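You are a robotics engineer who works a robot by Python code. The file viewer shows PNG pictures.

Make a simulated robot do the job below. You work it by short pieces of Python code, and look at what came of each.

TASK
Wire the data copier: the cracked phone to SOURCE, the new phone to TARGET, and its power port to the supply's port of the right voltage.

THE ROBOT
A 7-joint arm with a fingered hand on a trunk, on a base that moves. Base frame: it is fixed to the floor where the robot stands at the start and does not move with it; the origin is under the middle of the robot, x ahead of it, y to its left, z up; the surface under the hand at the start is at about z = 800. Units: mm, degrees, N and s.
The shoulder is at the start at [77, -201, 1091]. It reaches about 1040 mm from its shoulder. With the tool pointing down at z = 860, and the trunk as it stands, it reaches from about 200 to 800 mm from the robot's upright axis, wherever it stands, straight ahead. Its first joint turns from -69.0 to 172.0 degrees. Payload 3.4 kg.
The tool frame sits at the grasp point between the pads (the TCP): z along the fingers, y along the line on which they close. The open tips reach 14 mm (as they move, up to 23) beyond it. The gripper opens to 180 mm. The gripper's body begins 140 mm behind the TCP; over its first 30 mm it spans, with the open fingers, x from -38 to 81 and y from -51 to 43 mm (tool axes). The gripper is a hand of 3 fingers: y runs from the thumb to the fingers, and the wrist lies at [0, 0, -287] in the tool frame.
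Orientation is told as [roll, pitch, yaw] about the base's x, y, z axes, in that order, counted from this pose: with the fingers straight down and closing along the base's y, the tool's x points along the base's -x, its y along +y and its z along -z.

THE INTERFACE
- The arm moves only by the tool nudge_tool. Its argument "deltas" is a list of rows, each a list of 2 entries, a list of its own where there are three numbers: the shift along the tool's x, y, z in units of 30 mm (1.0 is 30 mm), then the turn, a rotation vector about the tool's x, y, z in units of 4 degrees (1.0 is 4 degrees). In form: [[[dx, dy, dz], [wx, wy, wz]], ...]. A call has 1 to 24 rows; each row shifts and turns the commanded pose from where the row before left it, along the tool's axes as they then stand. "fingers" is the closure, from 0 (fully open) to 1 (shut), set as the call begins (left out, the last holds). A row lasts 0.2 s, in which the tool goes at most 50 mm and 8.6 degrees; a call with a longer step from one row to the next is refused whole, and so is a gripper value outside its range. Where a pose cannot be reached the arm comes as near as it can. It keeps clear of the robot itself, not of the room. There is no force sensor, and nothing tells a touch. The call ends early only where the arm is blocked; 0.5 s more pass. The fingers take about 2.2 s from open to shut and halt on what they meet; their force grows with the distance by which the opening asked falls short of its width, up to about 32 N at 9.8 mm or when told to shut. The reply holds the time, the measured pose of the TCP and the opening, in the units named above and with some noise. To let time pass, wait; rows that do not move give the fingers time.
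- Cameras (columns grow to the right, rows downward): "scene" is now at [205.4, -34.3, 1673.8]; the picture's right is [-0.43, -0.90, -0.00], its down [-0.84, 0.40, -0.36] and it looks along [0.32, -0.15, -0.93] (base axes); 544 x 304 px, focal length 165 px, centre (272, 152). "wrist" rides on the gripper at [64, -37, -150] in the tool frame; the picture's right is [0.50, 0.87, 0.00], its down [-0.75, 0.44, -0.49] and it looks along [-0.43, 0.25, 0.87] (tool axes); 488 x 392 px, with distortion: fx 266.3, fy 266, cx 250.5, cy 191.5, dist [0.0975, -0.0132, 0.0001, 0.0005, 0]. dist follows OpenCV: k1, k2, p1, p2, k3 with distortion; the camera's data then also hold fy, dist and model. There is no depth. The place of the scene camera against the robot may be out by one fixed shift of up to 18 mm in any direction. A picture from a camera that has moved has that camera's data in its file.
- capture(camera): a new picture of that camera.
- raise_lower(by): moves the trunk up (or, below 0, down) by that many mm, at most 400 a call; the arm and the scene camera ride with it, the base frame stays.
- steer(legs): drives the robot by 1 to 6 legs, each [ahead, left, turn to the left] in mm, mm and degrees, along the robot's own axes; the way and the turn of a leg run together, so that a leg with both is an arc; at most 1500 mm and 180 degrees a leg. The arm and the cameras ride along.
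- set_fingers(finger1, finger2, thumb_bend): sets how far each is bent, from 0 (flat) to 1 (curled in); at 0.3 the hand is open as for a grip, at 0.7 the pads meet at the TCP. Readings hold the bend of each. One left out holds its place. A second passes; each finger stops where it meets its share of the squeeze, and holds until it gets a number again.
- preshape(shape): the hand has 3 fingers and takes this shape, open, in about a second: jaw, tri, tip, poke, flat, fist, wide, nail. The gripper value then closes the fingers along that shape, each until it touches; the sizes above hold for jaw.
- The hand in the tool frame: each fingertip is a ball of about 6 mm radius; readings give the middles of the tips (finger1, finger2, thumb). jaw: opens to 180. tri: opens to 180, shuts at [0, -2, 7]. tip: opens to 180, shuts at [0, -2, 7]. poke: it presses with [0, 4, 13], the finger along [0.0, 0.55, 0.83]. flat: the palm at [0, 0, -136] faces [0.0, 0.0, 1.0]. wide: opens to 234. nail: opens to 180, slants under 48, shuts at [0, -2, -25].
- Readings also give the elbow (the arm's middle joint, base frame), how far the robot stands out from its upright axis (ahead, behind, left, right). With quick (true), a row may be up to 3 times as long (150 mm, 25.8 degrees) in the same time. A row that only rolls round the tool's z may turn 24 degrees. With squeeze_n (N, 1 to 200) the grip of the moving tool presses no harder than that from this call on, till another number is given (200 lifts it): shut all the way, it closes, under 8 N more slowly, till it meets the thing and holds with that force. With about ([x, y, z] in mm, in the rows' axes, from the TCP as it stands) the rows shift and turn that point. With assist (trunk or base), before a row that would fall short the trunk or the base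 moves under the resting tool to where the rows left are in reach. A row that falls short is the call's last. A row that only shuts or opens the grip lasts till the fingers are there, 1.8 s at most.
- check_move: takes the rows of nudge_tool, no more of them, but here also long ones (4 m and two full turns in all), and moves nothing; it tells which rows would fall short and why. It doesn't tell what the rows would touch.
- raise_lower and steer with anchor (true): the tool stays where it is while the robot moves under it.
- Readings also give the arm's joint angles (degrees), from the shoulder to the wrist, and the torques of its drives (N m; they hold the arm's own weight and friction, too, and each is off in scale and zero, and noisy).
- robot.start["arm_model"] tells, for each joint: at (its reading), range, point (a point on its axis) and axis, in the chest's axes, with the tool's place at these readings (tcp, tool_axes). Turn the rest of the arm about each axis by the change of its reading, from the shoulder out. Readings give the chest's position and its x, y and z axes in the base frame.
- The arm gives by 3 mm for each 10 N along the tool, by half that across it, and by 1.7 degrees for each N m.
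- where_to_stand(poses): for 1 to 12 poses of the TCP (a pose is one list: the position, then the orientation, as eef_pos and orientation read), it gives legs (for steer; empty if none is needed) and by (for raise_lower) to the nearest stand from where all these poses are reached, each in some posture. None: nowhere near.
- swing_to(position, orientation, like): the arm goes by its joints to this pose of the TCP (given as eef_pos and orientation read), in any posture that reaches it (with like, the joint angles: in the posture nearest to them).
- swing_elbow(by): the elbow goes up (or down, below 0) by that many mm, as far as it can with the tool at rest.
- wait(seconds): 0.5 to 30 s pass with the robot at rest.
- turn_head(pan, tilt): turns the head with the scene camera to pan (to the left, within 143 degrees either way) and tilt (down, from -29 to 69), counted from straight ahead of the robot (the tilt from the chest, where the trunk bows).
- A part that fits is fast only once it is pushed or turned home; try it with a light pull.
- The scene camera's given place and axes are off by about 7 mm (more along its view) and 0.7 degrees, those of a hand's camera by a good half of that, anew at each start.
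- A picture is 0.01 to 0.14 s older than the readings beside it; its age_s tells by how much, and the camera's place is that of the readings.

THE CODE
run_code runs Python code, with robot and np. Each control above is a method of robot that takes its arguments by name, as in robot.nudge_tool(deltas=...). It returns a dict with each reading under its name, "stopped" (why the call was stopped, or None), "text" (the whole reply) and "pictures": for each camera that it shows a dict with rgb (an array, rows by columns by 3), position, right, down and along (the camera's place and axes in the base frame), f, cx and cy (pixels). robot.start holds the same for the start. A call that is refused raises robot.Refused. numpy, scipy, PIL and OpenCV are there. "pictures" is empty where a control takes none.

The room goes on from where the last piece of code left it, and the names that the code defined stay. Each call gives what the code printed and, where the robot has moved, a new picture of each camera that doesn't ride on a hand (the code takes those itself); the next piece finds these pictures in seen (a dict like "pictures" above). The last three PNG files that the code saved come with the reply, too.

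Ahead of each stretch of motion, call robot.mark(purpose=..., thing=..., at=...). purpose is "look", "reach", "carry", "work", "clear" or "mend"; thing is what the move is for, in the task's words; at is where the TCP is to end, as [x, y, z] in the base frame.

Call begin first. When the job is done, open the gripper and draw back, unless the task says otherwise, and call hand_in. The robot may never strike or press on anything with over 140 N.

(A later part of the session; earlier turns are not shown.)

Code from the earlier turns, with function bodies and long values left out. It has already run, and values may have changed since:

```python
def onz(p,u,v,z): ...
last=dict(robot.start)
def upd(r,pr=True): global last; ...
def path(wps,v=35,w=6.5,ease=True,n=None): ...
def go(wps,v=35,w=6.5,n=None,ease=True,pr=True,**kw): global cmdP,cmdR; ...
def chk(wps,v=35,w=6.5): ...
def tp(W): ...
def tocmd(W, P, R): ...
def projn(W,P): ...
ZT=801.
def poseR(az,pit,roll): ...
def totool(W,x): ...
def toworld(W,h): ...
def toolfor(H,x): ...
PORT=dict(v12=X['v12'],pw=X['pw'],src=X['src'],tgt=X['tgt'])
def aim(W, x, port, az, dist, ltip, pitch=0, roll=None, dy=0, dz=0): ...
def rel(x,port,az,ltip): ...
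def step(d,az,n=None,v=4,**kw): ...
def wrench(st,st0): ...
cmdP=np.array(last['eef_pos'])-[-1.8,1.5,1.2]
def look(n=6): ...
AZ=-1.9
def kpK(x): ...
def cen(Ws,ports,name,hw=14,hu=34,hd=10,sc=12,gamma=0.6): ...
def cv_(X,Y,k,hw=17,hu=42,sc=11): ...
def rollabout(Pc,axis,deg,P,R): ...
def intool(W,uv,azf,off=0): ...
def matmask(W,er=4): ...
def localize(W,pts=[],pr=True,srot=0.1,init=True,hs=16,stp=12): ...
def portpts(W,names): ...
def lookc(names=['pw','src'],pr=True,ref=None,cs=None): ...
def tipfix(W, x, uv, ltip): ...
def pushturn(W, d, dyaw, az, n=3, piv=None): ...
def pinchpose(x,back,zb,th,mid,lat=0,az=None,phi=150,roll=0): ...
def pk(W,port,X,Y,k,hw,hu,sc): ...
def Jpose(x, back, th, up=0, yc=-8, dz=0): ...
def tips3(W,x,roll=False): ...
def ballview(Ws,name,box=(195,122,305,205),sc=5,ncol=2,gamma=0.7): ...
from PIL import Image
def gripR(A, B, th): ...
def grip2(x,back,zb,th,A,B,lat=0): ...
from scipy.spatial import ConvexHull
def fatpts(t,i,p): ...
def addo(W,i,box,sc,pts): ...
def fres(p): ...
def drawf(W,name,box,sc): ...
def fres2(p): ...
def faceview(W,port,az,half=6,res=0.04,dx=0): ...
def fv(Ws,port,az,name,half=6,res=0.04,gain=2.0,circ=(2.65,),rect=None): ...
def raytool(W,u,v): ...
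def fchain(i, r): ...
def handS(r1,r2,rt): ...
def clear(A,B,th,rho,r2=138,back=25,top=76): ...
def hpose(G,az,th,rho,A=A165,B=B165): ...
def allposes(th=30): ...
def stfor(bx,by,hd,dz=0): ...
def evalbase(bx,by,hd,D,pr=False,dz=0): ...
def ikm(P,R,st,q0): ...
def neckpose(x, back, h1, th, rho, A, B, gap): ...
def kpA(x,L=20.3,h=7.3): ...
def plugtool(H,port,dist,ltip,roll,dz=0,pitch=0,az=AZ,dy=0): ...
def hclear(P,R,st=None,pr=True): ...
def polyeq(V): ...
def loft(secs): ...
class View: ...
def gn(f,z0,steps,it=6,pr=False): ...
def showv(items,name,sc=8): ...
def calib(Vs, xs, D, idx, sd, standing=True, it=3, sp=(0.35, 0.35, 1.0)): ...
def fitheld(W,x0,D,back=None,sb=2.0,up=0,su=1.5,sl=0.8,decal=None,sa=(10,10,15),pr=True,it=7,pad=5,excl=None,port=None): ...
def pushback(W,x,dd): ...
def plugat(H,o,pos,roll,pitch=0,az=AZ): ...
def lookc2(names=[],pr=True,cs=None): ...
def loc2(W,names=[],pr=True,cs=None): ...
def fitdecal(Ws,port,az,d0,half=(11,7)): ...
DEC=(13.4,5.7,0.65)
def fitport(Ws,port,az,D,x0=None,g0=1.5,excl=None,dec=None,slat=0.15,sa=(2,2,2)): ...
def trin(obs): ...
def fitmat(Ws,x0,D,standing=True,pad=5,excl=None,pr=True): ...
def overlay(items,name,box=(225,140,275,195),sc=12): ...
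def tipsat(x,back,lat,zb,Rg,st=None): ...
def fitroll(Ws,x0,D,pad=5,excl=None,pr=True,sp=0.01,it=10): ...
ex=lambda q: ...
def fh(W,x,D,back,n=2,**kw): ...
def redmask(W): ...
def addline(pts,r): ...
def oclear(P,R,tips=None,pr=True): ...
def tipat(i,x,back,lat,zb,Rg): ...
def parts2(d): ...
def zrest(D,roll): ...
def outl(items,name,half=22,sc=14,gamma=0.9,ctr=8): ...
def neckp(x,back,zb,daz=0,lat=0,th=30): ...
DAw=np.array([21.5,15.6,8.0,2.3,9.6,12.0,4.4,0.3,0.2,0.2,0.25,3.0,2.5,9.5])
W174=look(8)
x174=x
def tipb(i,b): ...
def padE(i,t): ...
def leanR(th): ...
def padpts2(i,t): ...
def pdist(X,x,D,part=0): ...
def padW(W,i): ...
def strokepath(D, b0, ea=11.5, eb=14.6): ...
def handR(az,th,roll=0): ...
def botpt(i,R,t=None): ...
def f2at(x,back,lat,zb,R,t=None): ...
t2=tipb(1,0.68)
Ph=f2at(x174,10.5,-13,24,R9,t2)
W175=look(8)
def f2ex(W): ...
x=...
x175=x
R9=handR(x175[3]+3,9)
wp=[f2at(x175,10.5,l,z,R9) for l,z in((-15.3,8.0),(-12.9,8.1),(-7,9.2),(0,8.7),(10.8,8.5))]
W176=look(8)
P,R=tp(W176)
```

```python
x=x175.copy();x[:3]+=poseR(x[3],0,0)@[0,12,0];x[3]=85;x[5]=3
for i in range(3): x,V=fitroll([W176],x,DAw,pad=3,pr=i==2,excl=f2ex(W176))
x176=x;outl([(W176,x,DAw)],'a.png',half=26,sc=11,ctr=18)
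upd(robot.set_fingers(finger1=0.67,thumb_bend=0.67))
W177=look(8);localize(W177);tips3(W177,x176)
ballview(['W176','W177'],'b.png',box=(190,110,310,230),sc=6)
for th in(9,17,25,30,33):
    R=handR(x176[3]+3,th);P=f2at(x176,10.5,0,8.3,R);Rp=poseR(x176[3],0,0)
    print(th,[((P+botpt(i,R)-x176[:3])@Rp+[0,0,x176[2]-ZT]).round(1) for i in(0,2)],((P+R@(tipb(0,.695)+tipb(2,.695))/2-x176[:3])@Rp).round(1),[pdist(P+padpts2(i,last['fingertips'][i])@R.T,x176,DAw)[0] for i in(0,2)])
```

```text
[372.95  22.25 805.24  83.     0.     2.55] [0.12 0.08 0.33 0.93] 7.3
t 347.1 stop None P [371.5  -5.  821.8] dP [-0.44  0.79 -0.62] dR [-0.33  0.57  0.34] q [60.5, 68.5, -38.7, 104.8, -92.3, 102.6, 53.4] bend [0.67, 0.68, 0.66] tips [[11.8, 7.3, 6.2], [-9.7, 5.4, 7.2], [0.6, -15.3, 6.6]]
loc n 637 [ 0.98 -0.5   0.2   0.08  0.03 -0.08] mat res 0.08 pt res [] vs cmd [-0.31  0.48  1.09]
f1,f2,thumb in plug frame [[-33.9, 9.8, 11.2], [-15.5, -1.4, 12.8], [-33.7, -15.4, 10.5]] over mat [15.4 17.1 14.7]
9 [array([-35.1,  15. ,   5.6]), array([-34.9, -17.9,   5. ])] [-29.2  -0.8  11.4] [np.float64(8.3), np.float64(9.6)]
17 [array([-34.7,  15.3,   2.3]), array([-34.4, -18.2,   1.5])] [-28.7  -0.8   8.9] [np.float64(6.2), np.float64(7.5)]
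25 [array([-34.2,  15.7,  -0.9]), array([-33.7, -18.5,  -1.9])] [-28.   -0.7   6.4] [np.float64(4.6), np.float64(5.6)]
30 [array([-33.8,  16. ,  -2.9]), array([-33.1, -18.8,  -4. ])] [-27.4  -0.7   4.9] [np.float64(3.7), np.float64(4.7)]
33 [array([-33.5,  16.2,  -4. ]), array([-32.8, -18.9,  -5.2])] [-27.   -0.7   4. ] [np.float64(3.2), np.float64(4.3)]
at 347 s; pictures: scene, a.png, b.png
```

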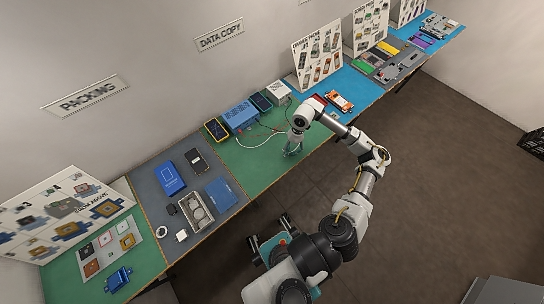

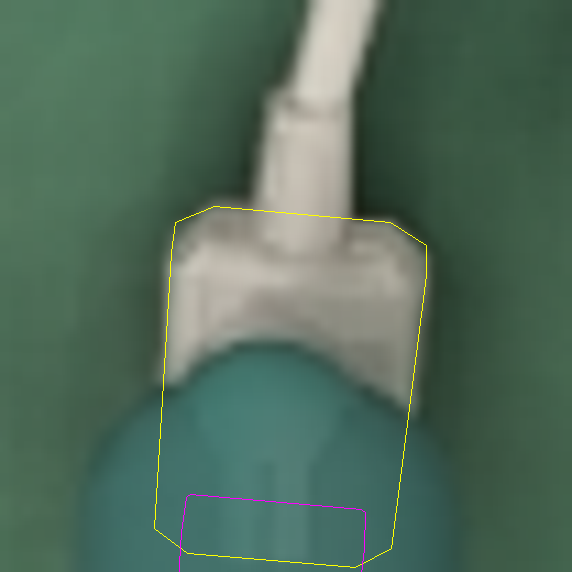

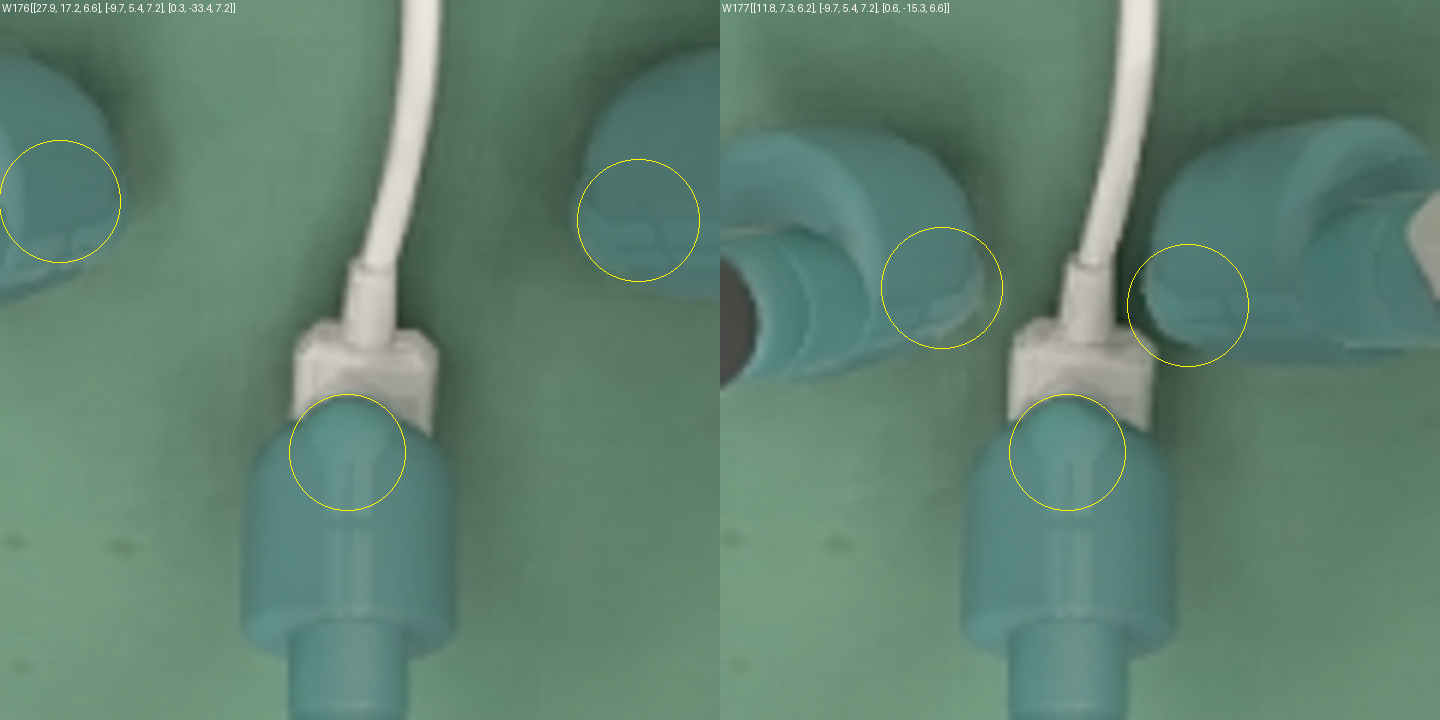

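```python
wp=[]
for th,bk,lat,z in((16,10.8,0,8.6),(24,10.3,0.4,8.6),(31,9.8,0.7,8.3)):
    R=handR(x176[3]+3,th);wp.append(tocmd(W177,f2at(x176,bk,lat,z,R),R))
st0=last
go(wp,v=5,w=4,squeeze_n=14)
W178=look(8);localize(W178)
x=x176.copy()
for i in range(2): x,V=fitroll([W178],x,DAw,pad=3,pr=i==1,excl=f2ex(W178))
x178=x;tips3(W178,x178);print(wrench(last,st0))
P,R=tp(W178);print([(P+botpt(i,R))[2].round(1)-ZT for i in range(3)])
ballview(['W177','W178'],'b.png',box=(190,110,310,230),sc=6);outl([(W178,x178,DAw),(W178,x176,DAw)],'a.png',half=26,sc=11,ctr=18)
```

```text
t 349.2 stop None P [368.   -4.6 818.1] dP [-2.03  0.04  2.17] dR [-0.28  0.28 -0.22] q [47.8, 75.5, -35.7, 94.9, -71.0, 88.7, 38.4] bend [0.67, 0.68, 0.68] tips [[10.4, 6.9, 6.8], [-9.7, 5.4, 7.2], [-0.3, -12.5, 8.3]]
loc n 412 [ 0.02  0.95 -0.01  0.11  0.09  0.03] mat res 0.08 pt res [] vs cmd [-0.82 -0.33  3.01]
[372.03  23.36 805.91  83.84   0.    10.2 ] [0.08 0.1  0.19 0.72] 10.4
f1,f2,thumb in plug frame [[-30.0, 10.9, 4.3], [-15.3, -0.1, 12.6], [-29.1, -11.2, 2.8]] over mat [ 9.2 17.5  7.8]
[-1.19 -0.42 -1.57]
[np.float64(-1.3999999999999773), np.float64(10.200000000000045), np.float64(-2.8999999999999773)]
at 349 s; pictures: scene, b.png, a.png
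```

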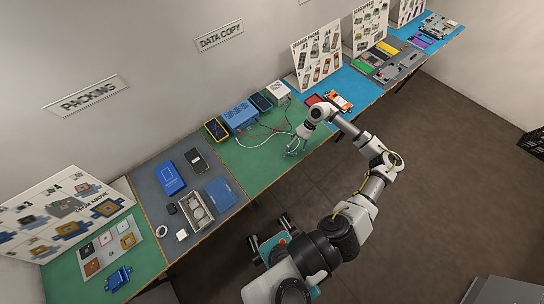

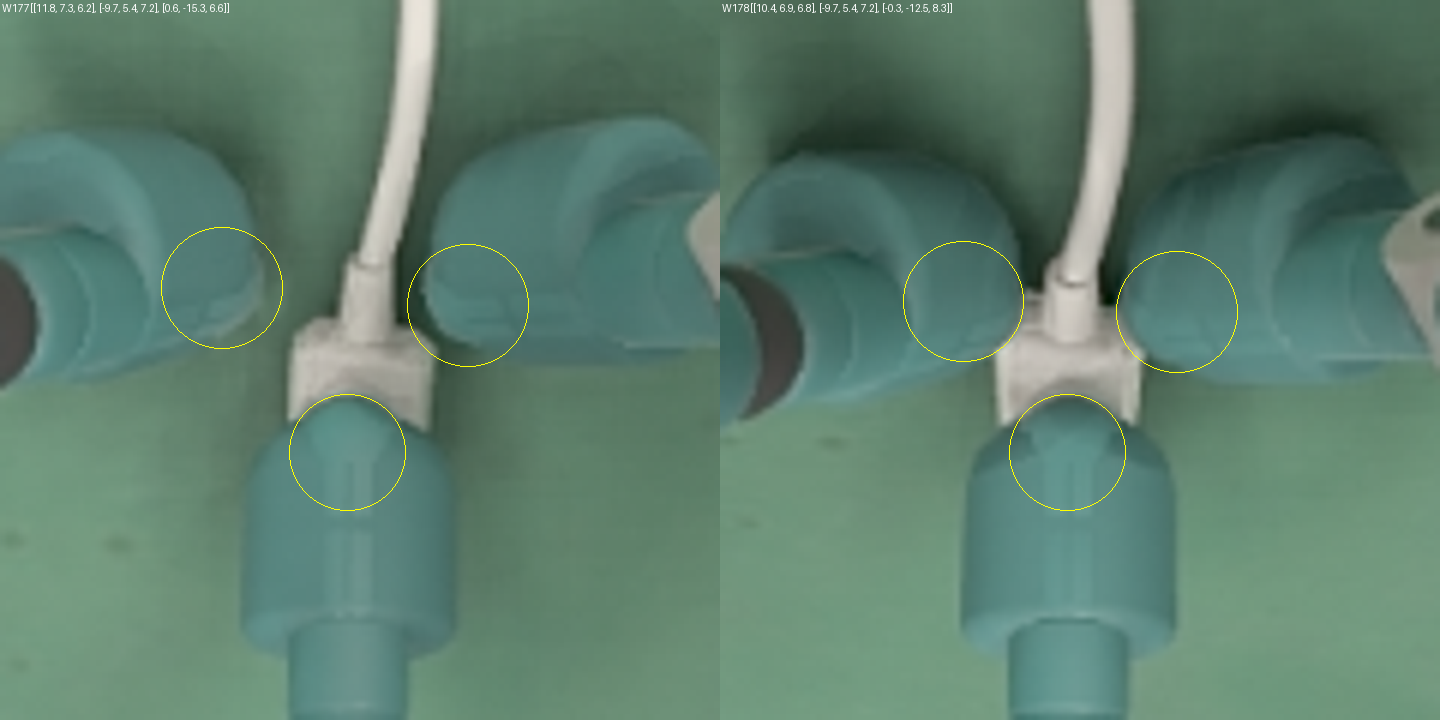

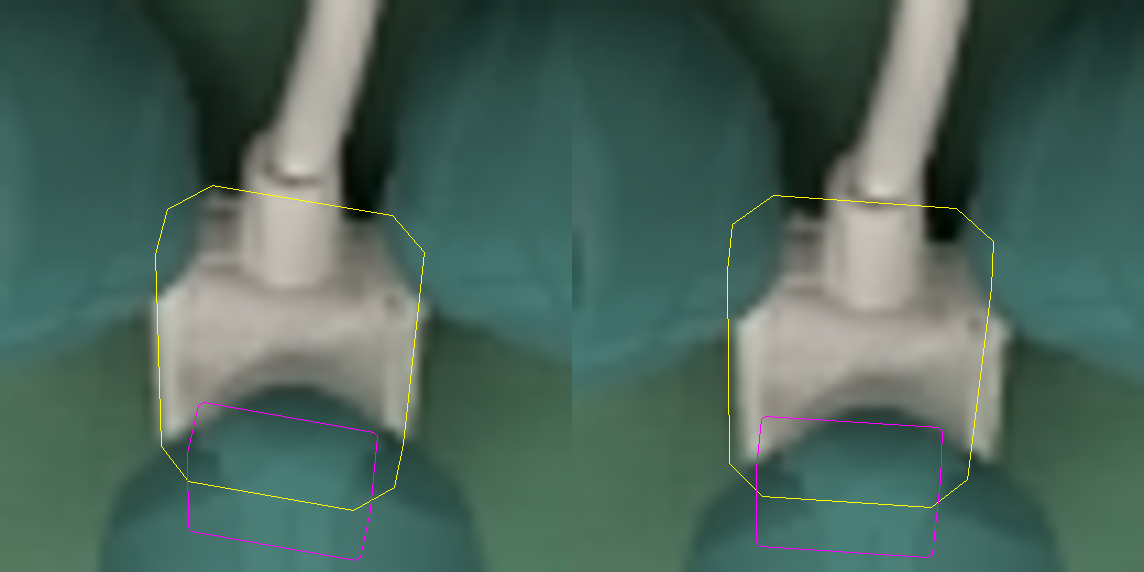

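```python
upd(robot.set_fingers(finger1=0.76,thumb_bend=0.76))
W179=look(8);localize(W179)
tips3(W179,x178);print(wrench(last,st0))
ballview(['W178','W179'],'b.png',box=(190,110,310,230),sc=6)
```

```text
t 350.3 stop None P [367.5  -2.9 815.9] dP [-2.53  1.74 -0.03] dR [-0.36  0.34 -0.22] q [47.8, 75.4, -35.8, 95.0, -71.1, 88.7, 38.4] bend [0.7, 0.68, 0.73] tips [[4.0, 4.4, 5.5], [-11.0, 4.3, 7.5], [0.3, -3.7, 4.6]]
loc n 358 [ 0.54  0.44  0.75  0.02  0.06 -0.04] mat res 0.08 pt res [] vs cmd [-0.93  0.22  1.38]
f1,f2,thumb in plug frame [[-26.4, 5.8, 6.0], [-14.0, -1.5, 11.0], [-27.3, -3.1, 6.4]] over mat [10.9 15.9 11.3]
[-0.45 -1.77  2.36]
at 350 s; pictures: scene, b.png
```

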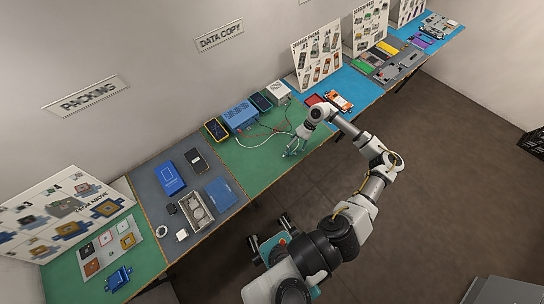

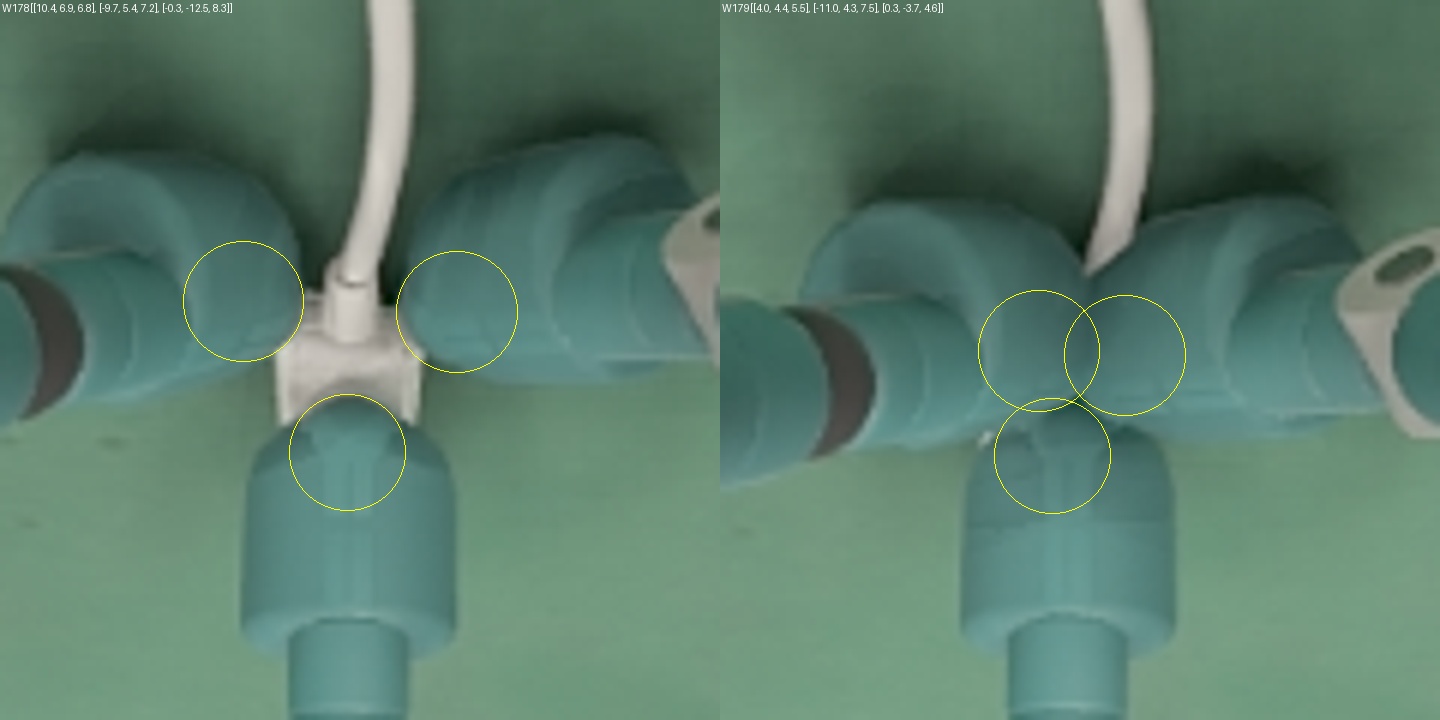

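```python
upd(robot.set_fingers(finger2=0.0))
W180=look(8);localize(W180)
tips3(W180,x178);print(wrench(last,st0))
ballview(['W179','W180'],'b.png',box=(200,120,300,220),sc=7)
```

```text
t 351.7 stop None P [367.6  -2.9 815.8] dP [-2.43  1.74 -0.13] dR [-0.36  0.34 -0.22] q [47.8, 75.4, -35.8, 95.0, -71.1, 88.7, 38.4] bend [0.7, 0.46, 0.73] tips [[4.0, 4.4, 5.5], [-52.8, 29.3, 13.3], [0.3, -3.7, 4.6]]
loc n 353 [ 0.84  0.46  0.71  0.01  0.1  -0.06] mat res 0.09 pt res [] vs cmd [-0.61  0.25  1.34]
f1,f2,thumb in plug frame [[-26.3, 5.5, 6.0], [30.8, 0.2, 31.0], [-27.2, -3.4, 6.3]] over mat [10.9 35.9 11.2]
[-0.56 -1.38  2.23]
at 352 s; pictures: scene, b.png
```

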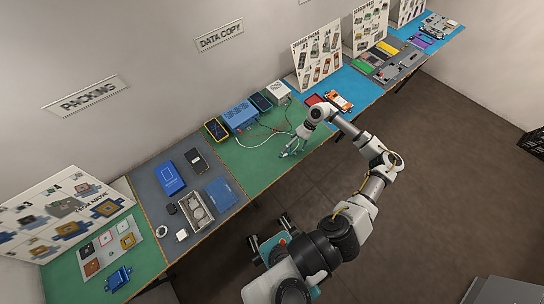

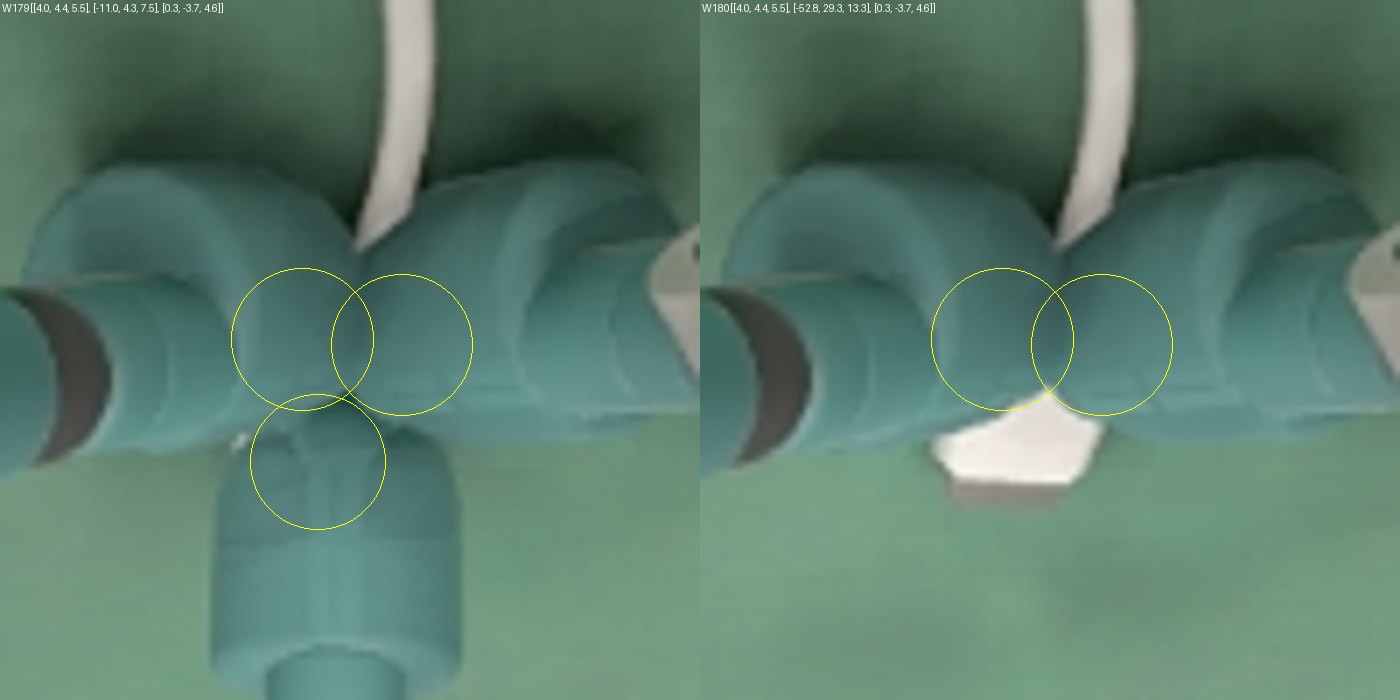

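```python
it=[]
x0=x178.copy();x0[:3]+=poseR(x0[3],0,0)@[2,-1,0];x0[5]=0;x0[3]=82;x0[2]=ZT+4.3
for b in(26,28,30):
    x,V=fh(W180,x0,DAw,b,up=4.5,sa=(8,8,10),n=3,sb=0.4);it.append((W180,x,DAw));print('front z',x[2]-ZT)
outl(it,'a.png',half=20,sc=14,ctr=2)
```

```text
pose [373.97  21.99 807.58  73.68  -2.98  -4.96] sig [0.1 0.  0.4 0.6 0.6 0.8] pinch [-26.   -1.6   3.1] rms 4.4
front z 6.580279387839937
pose [374.42  24.29 806.26  75.8   -0.75  -3.73] sig [0.1 0.  0.4 0.7 0.6 0.7] pinch [-28.2  -0.8   5.4] rms 4.3
front z 5.2645298771063835
pose [374.34  25.95 805.23  79.81  -2.84  -1.89] sig [0.1 0.  0.4 0.9 0.8 0.7] pinch [-30.    0.8   5.4] rms 4.3
front z 4.225991037718018
at 352 s; pictures: a.png
```

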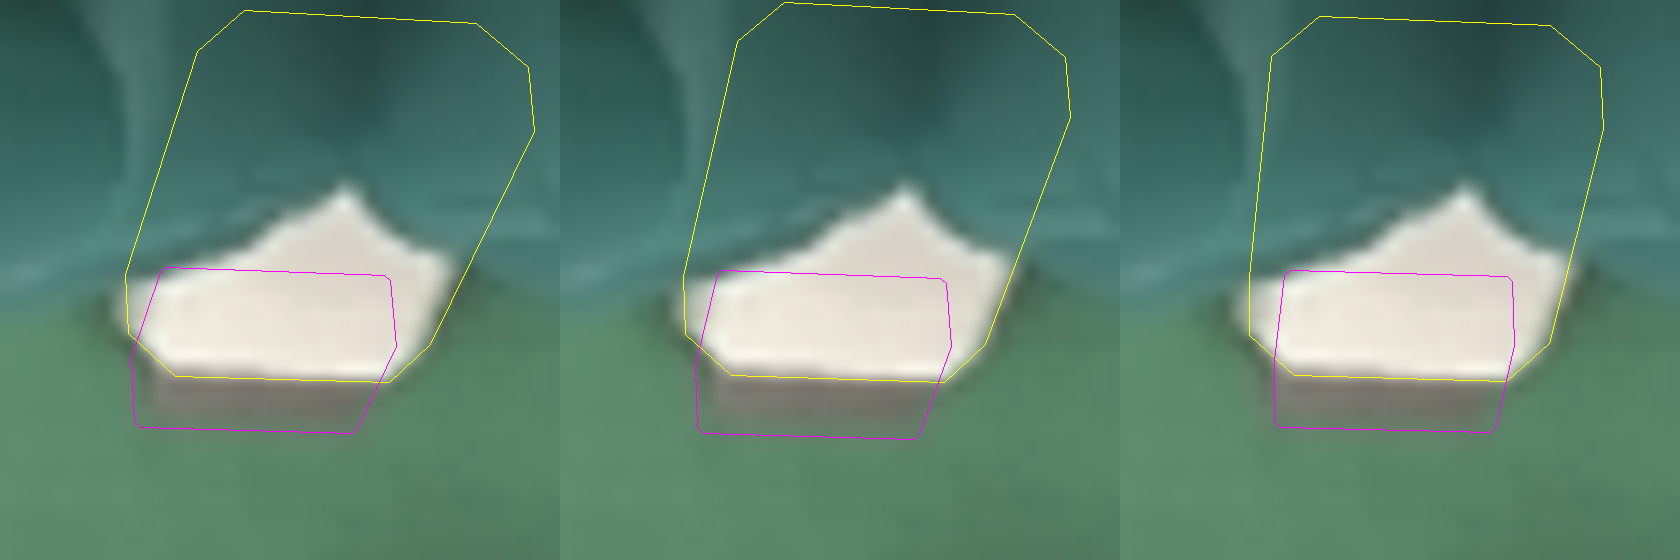

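```python
x180=it[2][1].copy();x180=pushback(W180,x180,-0.8);H=totool(W180,x180)
robot.mark(purpose='carry',thing='white cable USB-A plug to SOURCE',at=[620,62,850])
step([2,0,11],80,n=4)
W181=look(8);localize(W181)
ballview(['W180','W181'],'b.png',box=(200,120,300,220),sc=7)
```

```text
t 352.9 stop None P [369.   -2.1 826.7] dP [-1.38  0.57 -0.23] dR [-0.36  0.34 -0.22] q [48.9, 75.3, -35.4, 95.4, -70.9, 89.8, 39.6] bend [0.7, 0.45, 0.73] tips [[4.0, 4.4, 5.5], [-53.1, 30.1, 13.1], [0.3, -3.7, 4.6]]
loc n 428 [ 0.49  0.46 -0.59  0.14  0.01  0.03] mat res 0.08 pt res [] vs cmd [-0.51  0.47  0.95]
at 353 s; pictures: scene, b.png
```

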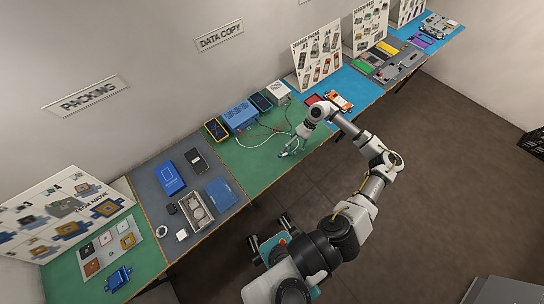

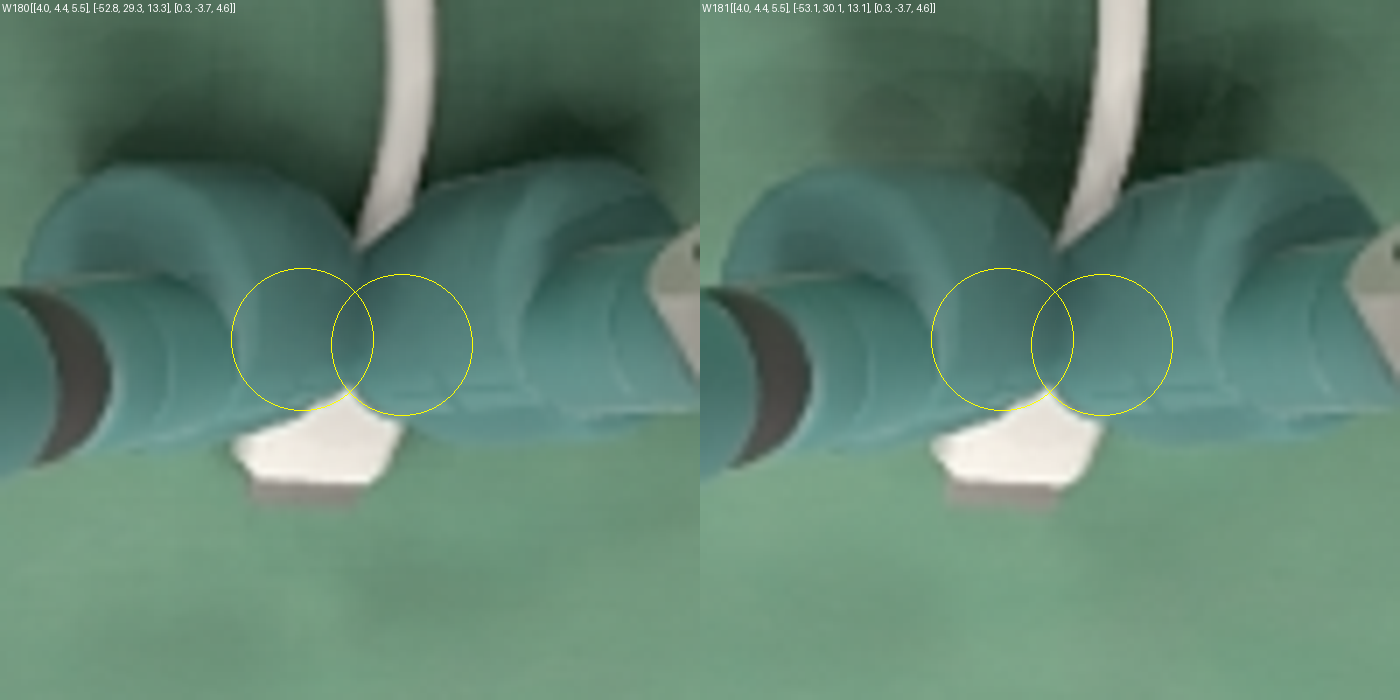

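```python
r=robot.set_fingers(finger2=0.0);upd(r);print(r['text'][:400])
W182=look(8);localize(W182)
ballview(['W181','W182'],'b.png',box=(200,120,300,220),sc=7)
```

```text
t 354.0 stop None P [368.8  -2.1 826.6] dP [-1.58  0.57 -0.33] dR [-0.36  0.34 -0.22] q [48.9, 75.3, -35.4, 95.4, -70.9, 89.8, 39.5] bend [0.7, 0.25, 0.73] tips [[4.0, 4.4, 5.5], [-90.3, 51.6, 1.3], [0.3, -3.7, 4.6]]
clock: 354.0
eef_pos: [368.8, -2.1, 826.6]
orientation: [16.6, -26.4, 51.3]
grip_width: 0.0
shape: fingers
bend: [0.7, 0.25, 0.73]
fingertips: [[4.0, 4.4, 5.5], [-90.3, 51.6, 1.3], [0.3, -3.7, 4.6]]
joint angles: [48.9, 75.3, -35.4, 95.4, -70.9, 89.8, 39.5]
joint torques: [13.85, 13.84, 9.58, 0.6, 1.28, -0.08, 0.3]
elbow: [6.9, -190.7, 1019.6]
trunk travel left (down, up): [-204.0, 339.0]
robot x,
loc n 479 [-0.    0.14 -0.04  0.16 -0.    0.02] mat res 0.08 pt res [] vs cmd [-1.07  0.04  1.38]
at 354 s; pictures: scene, b.png
```

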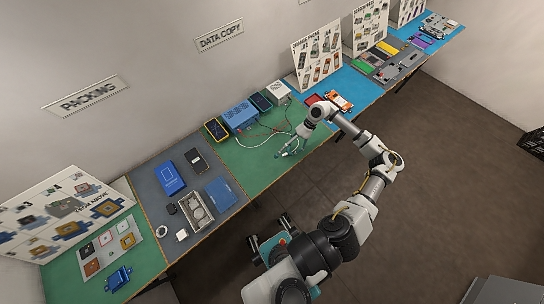

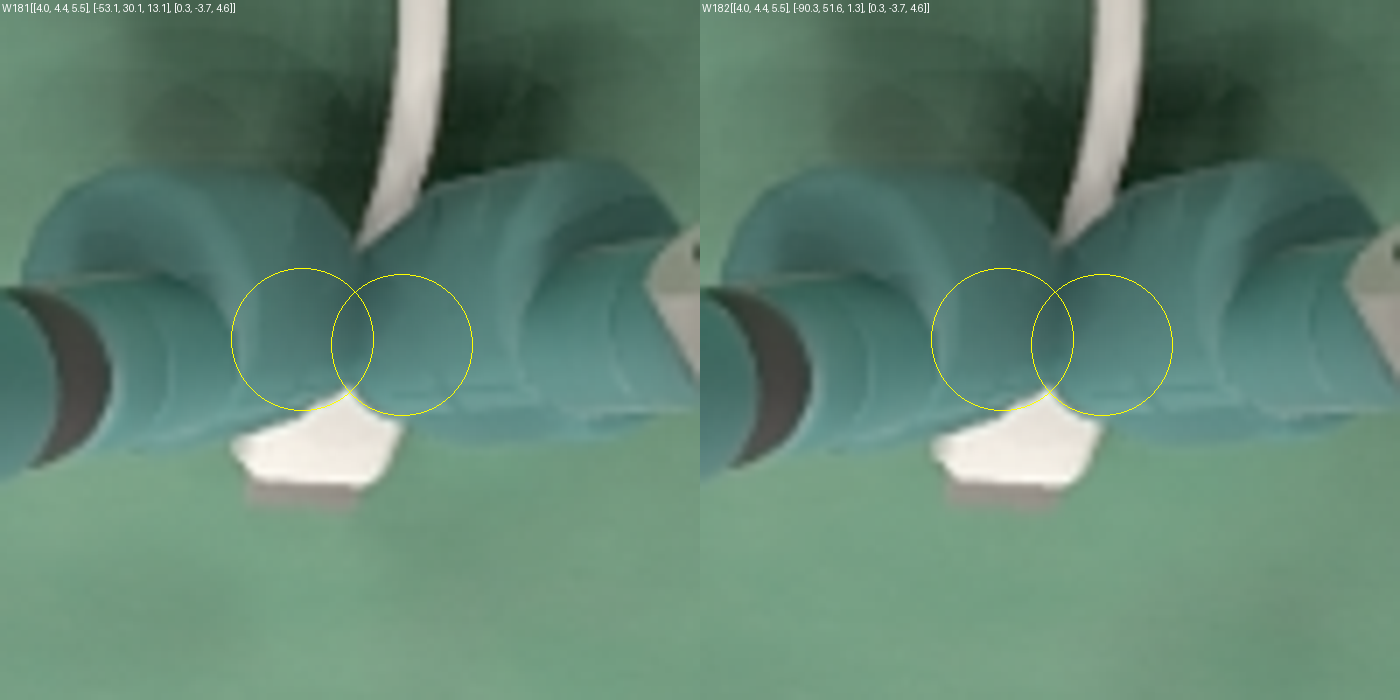

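```python
addline([[656,3.5,841],[638,4,840]],7);addline([[638,4,840],[622,4.5,839],[608,3,830],[595,0,815],[580,-5,806]],3)
x182,V=fh(W182,toworld(W182,H),DAw,29.3,up=5.2,sa=(8,8,10),n=2,sb=0.4);H=totool(W182,x182)
f=H[1][:,0];print('lean',np.degrees(np.arcsin(f[2])),'azT',np.degrees(np.arctan2(f[1],-f[0])))
Pa,Ra=toolfor(H,np.r_[410,62,832,58,-2,0]);Pb,Rb=toolfor(H,np.r_[520,85,845,15,-1,0]);Pc,Rc=plugtool(H,PORT['src'],13,9.4,0);Pd,Rd=plugtool(H,PORT['src'],-14,9.4,0)
for P,R in path([(Pa,Ra),(Pb,Rb),(Pc,Rc),(Pd,Rd)],30,8): o=hclear(P,R,pr=False);print({k:float(v[0]) for k,v in o.items() if k in('mat','cop')},oclear(P,R,pr=False).round(1))
chk([(Pa,Ra),(Pb,Rb),(Pc,Rc),(Pd,Rd)],25,6)
```

```text
pose [374.32  27.02 816.79  80.56  -2.67   0.79] sig [0.1 0.  0.4 1.  0.8 1. ] pinch [-29.3   1.4   5. ] rms 3.9
lean 33.46119965266443 azT 24.253484380270365
{'mat': 12.2, 'cop': 239.7} 175.9
{'mat': 17.1, 'cop': 240.7} 175.6
{'mat': 22.4, 'cop': 239.1} 173.2
{'mat': 26.3, 'cop': 220.5} 167.8
{'mat': 29.4, 'cop': 200.5} 152.6
{'mat': 32.4, 'cop': 178.8} 136.0
{'mat': 34.9, 'cop': 156.1} 118.8
{'mat': 36.9, 'cop': 132.1} 102.0
{'mat': 38.1, 'cop': 108.0} 87.8
{'mat': 38.5, 'cop': 84.6} 76.9
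{'mat': 37.6, 'cop': 60.6} 65.3
{'mat': 36.2, 'cop': 36.3} 43.9
{'mat': 34.8, 'cop': 23.2} 27.4
{'mat': 34.0, 'cop': 22.8} 21.0
{'mat': 34.0, 'cop': 22.9} 27.4
{'mat': 34.0, 'cop': 17.6} 29.5
every row is in reach
fingertips at the last pose, as now bent (base frame): [[637.0, 75.0, 845.0], [723.0, 74.0, 905.0], [636.0, 65.0, 845.0]]
at 354 s; pictures: scene
```

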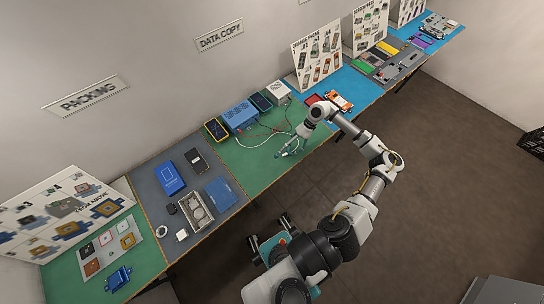

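```python
robot.mark(purpose='carry',thing='white cable USB-A plug to SOURCE',at=Pc.round().tolist())
go([tocmd(W182,*w) for w in[(Pa,Ra),(Pb,Rb),(Pc,Rc)]],v=18,w=5)
W183=lookc2([])
Image.fromarray(np.clip(W183['rgb'],0,255).astype(np.uint8)).rotate(180).resize((976,784),Image.BICUBIC).save('a.png')
ballview(['W182','W183'],'b.png',box=(200,120,300,220),sc=7)
```

```text
t 359.0 stop None P [609.7  69.1 848.1] dP [-0.82  2.   -1.81] dR [-0.32  0.21  0.  ] q [68.1, 47.7, -42.2, 100.6, -124.7, 84.6, 143.2] bend [0.7, 0.22, 0.73] tips [[4.0, 4.4, 5.5], [-94.3, 53.6, 0.2], [0.3, -3.7, 4.6]]
loc n 46 [ 0.15 -0.14  0.07  0.03  0.01  0.03] mat res 0.14 pt res [[-0.08, 0.01], [0.01, 0.02], [0.08, 0.02], [-0.07, 0.12], [-0.04, 0.1], [-0.04, 0.04], [-0.08, -0.0], [-0.26, -0.12], [-0.25, -0.22]] vs cmd [-0.4   0.19 -0.11]
at 359 s; pictures: scene, a.png, b.png
```

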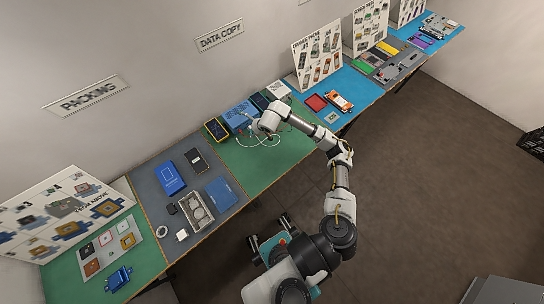

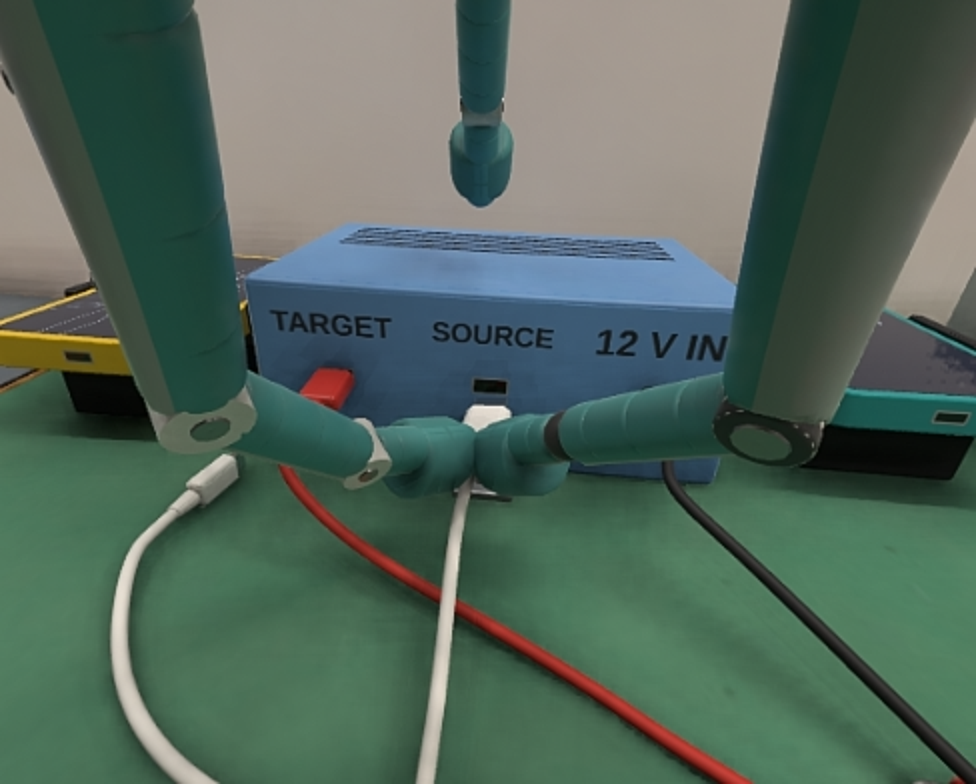

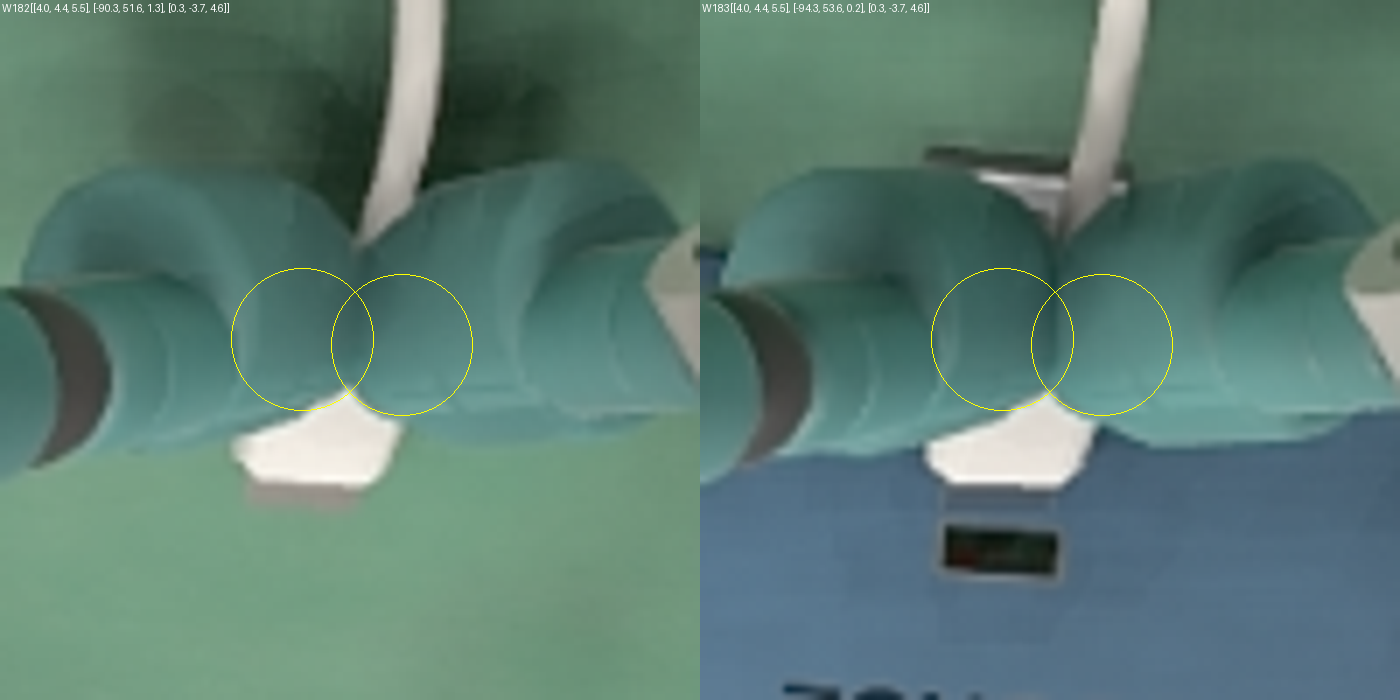

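```python
loc2(W183,['src'])
DAw=np.array([22.0,15.9,8.0,2.3,9.4,12.0,4.4,0.3,0.2,0.2,0.5,3.0,2.5,9.5])
dS=(PORT['src'],AZ,DEC)
x183,V=fh(W183,toworld(W183,H),DAw,29.3,up=5.2,sl=1,sa=(8,8,10),n=3,sb=0.4,decal=dS)
rel(x183,PORT['src'],AZ,9.4)
showv([(V,x183,DAw)],'b.png',sc=10);outl([(W183,x183,DAw)],'a.png',half=20,sc=16,ctr=-2)
```

```text
loc n 46 [ 0.16 -0.15  0.08  0.03  0.01  0.03] mat res 0.14 pt res [[-0.06, -0.06], [-0.07, 0.02], [0.01, 0.03], [0.08, 0.03], [-0.06, 0.13], [-0.03, 0.11], [-0.03, 0.04], [-0.07, 0.0], [-0.25, -0.11], [-0.24, -0.21]] vs cmd [-0.39  0.18 -0.11]
pose [640.55  64.89 840.13  -4.78  -0.98  -3.86] sig [0.1 0.  0.4 0.6 0.5 0.6] pinch [-29.4   1.    4.1] rms 5.3
tip rel port (axial,left,up) [-12.44  -1.47  -1.21] yaw -2.9 pitch -1.0 roll -3.9
at 359 s; pictures: b.png, a.png
```

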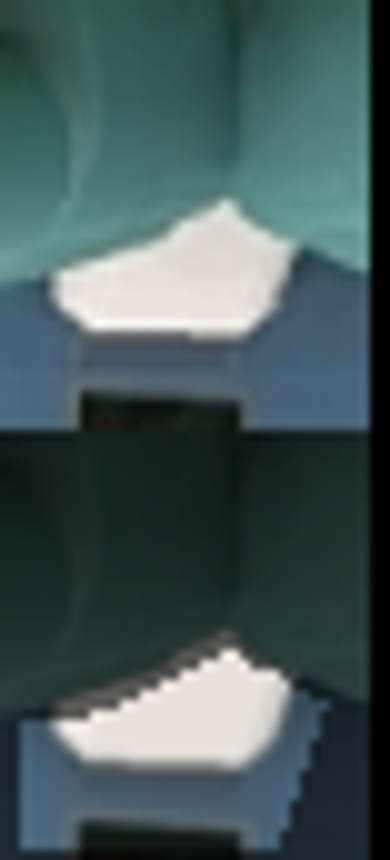

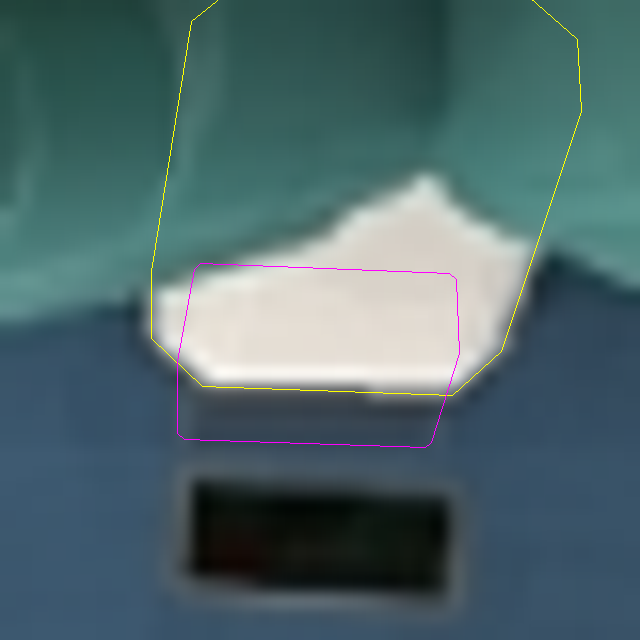

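```python
x183[3]+=0.8
P,R=aim(W183,x183,PORT['src'],AZ,3.5,9.4,pitch=0,roll=0)
go([(P,R)],v=3.5,w=1.5)
W184=lookc2([])
x0=toworld(W184,totool(W183,x183));rel(x0,PORT['src'],AZ,9.4)
x184,V=fh(W184,x0,DAw,29.3,up=4.6,sl=1,sa=(5,5,10),n=3,sb=0.4,decal=dS)
rel(x184,PORT['src'],AZ,9.4)
showv([(V,x184,DAw)],'b.png',sc=10);fv([W183,W184],PORT['src'],AZ,'a.png',half=12,res=0.05,gain=1.6,circ=(),rect=(12,4.4))
```

```text
t 360.4 stop None P [618.1  66.6 849. ] dP [-1.12  0.53 -1.43] dR [-0.08  0.33 -0.  ] q [67.2, 49.0, -41.3, 98.1, -120.0, 79.9, 139.8] bend [0.7, 0.22, 0.73] tips [[4.0, 4.4, 5.5], [-94.3, 53.6, 0.2], [0.3, -3.7, 4.6]]
loc n 35 [ 0.01  0.08  0.05  0.   -0.03 -0.  ] mat res 0.2 pt res [[-0.16, -0.07], [0.06, 0.05], [0.14, -0.06], [0.02, 0.08], [0.02, 0.19], [0.08, 0.07], [0.01, 0.15], [-0.13, 0.01], [-0.1, -0.1], [-1.29, 1.68]] vs cmd [-1.38  0.33  0.43]
tip rel port (axial,left,up) [-4.54  0.06  0.32] yaw -0.1 pitch -0.3 roll 0.2
pose [648.4   65.69 841.53  -1.97   1.01  -1.09] sig [0.1 0.  0.3 0.5 0.4 0.4] pinch [-29.2   1.4   4.8] rms 6.5
tip rel port (axial,left,up) [-4.61  0.05  0.52] yaw -0.1 pitch 1.0 roll -1.1
at 360 s; pictures: scene, b.png, a.png
```

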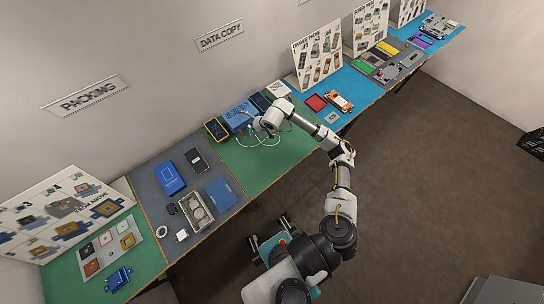

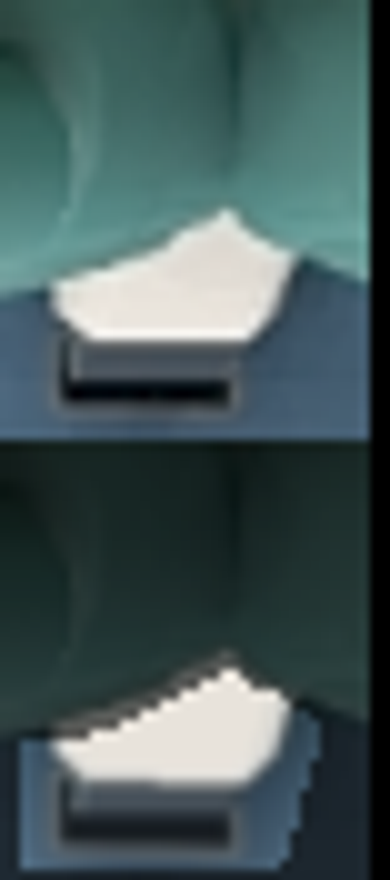

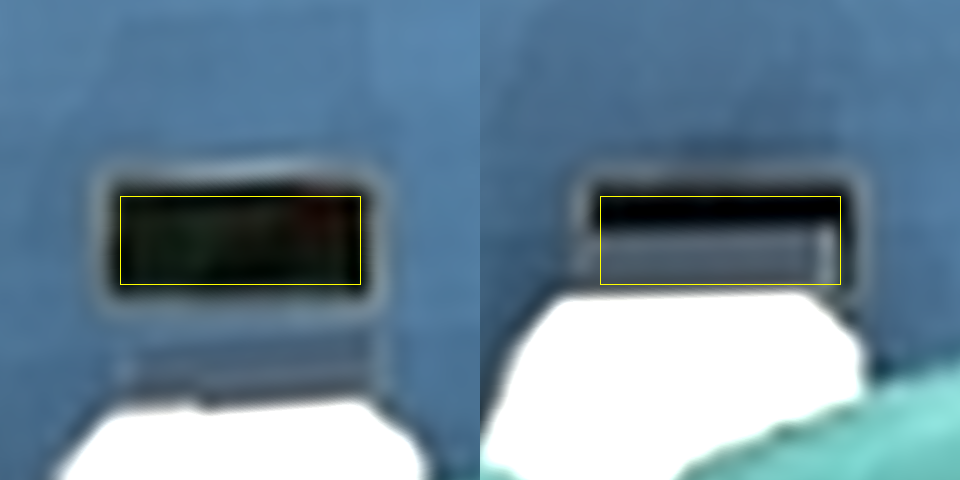

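```python
st0=last
robot.mark(purpose='work',thing='white cable USB-A plug into SOURCE',at=[636,66,849])
step([4.6,0.0,-0.7],AZ,n=3)
W185=lookc2([])
x0=toworld(W185,totool(W184,x184));rel(x0,PORT['src'],AZ,9.4)
x185,V=fh(W185,x0,DAw,29.3,up=4.6,sl=1,sa=(5,5,10),n=2,sb=0.6,decal=dS)
rel(x185,PORT['src'],AZ,9.4);print(wrench(last,st0))
fv([W184,W185],PORT['src'],AZ,'a.png',half=12,res=0.05,gain=1.6,circ=(),rect=(12,4.4))
```

```text
t 361.4 stop None P [621.9  66.8 848.4] dP [-1.92  0.88 -1.33] dR [-0.23  0.42  0.2 ] q [67.3, 48.5, -41.4, 97.2, -120.2, 79.7, 139.3] bend [0.7, 0.22, 0.73] tips [[4.0, 4.4, 5.5], [-94.3, 53.6, 0.2], [0.3, -3.7, 4.6]]
loc n 18 [ 0.44 -0.4   0.4   0.15  0.07  0.05] mat res 0.19 pt res [[0.09, 0.02], [0.12, 0.01], [-0.02, 0.02], [-0.01, 0.19], [-0.01, 0.07], [-0.06, 0.07], [-0.22, -0.02], [-0.22, -0.13], [-0.05, 0.71]] vs cmd [-2.25 -0.18 -0.07]
tip rel port (axial,left,up) [-0.87 -0.36 -0.69] yaw 0.1 pitch 1.0 roll -1.1
pose [652.36  65.03 840.56  -4.64   5.92  -1.96] sig [0.1 0.  0.5 0.7 0.5 0.6] pinch [-29.    0.1   7.1] rms 3.8
tip rel port (axial,left,up) [-0.69 -0.91  0.35] yaw -2.7 pitch 5.9 roll -2.0
[ 1.68 -0.96  0.44]
at 361 s; pictures: scene, a.png
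```

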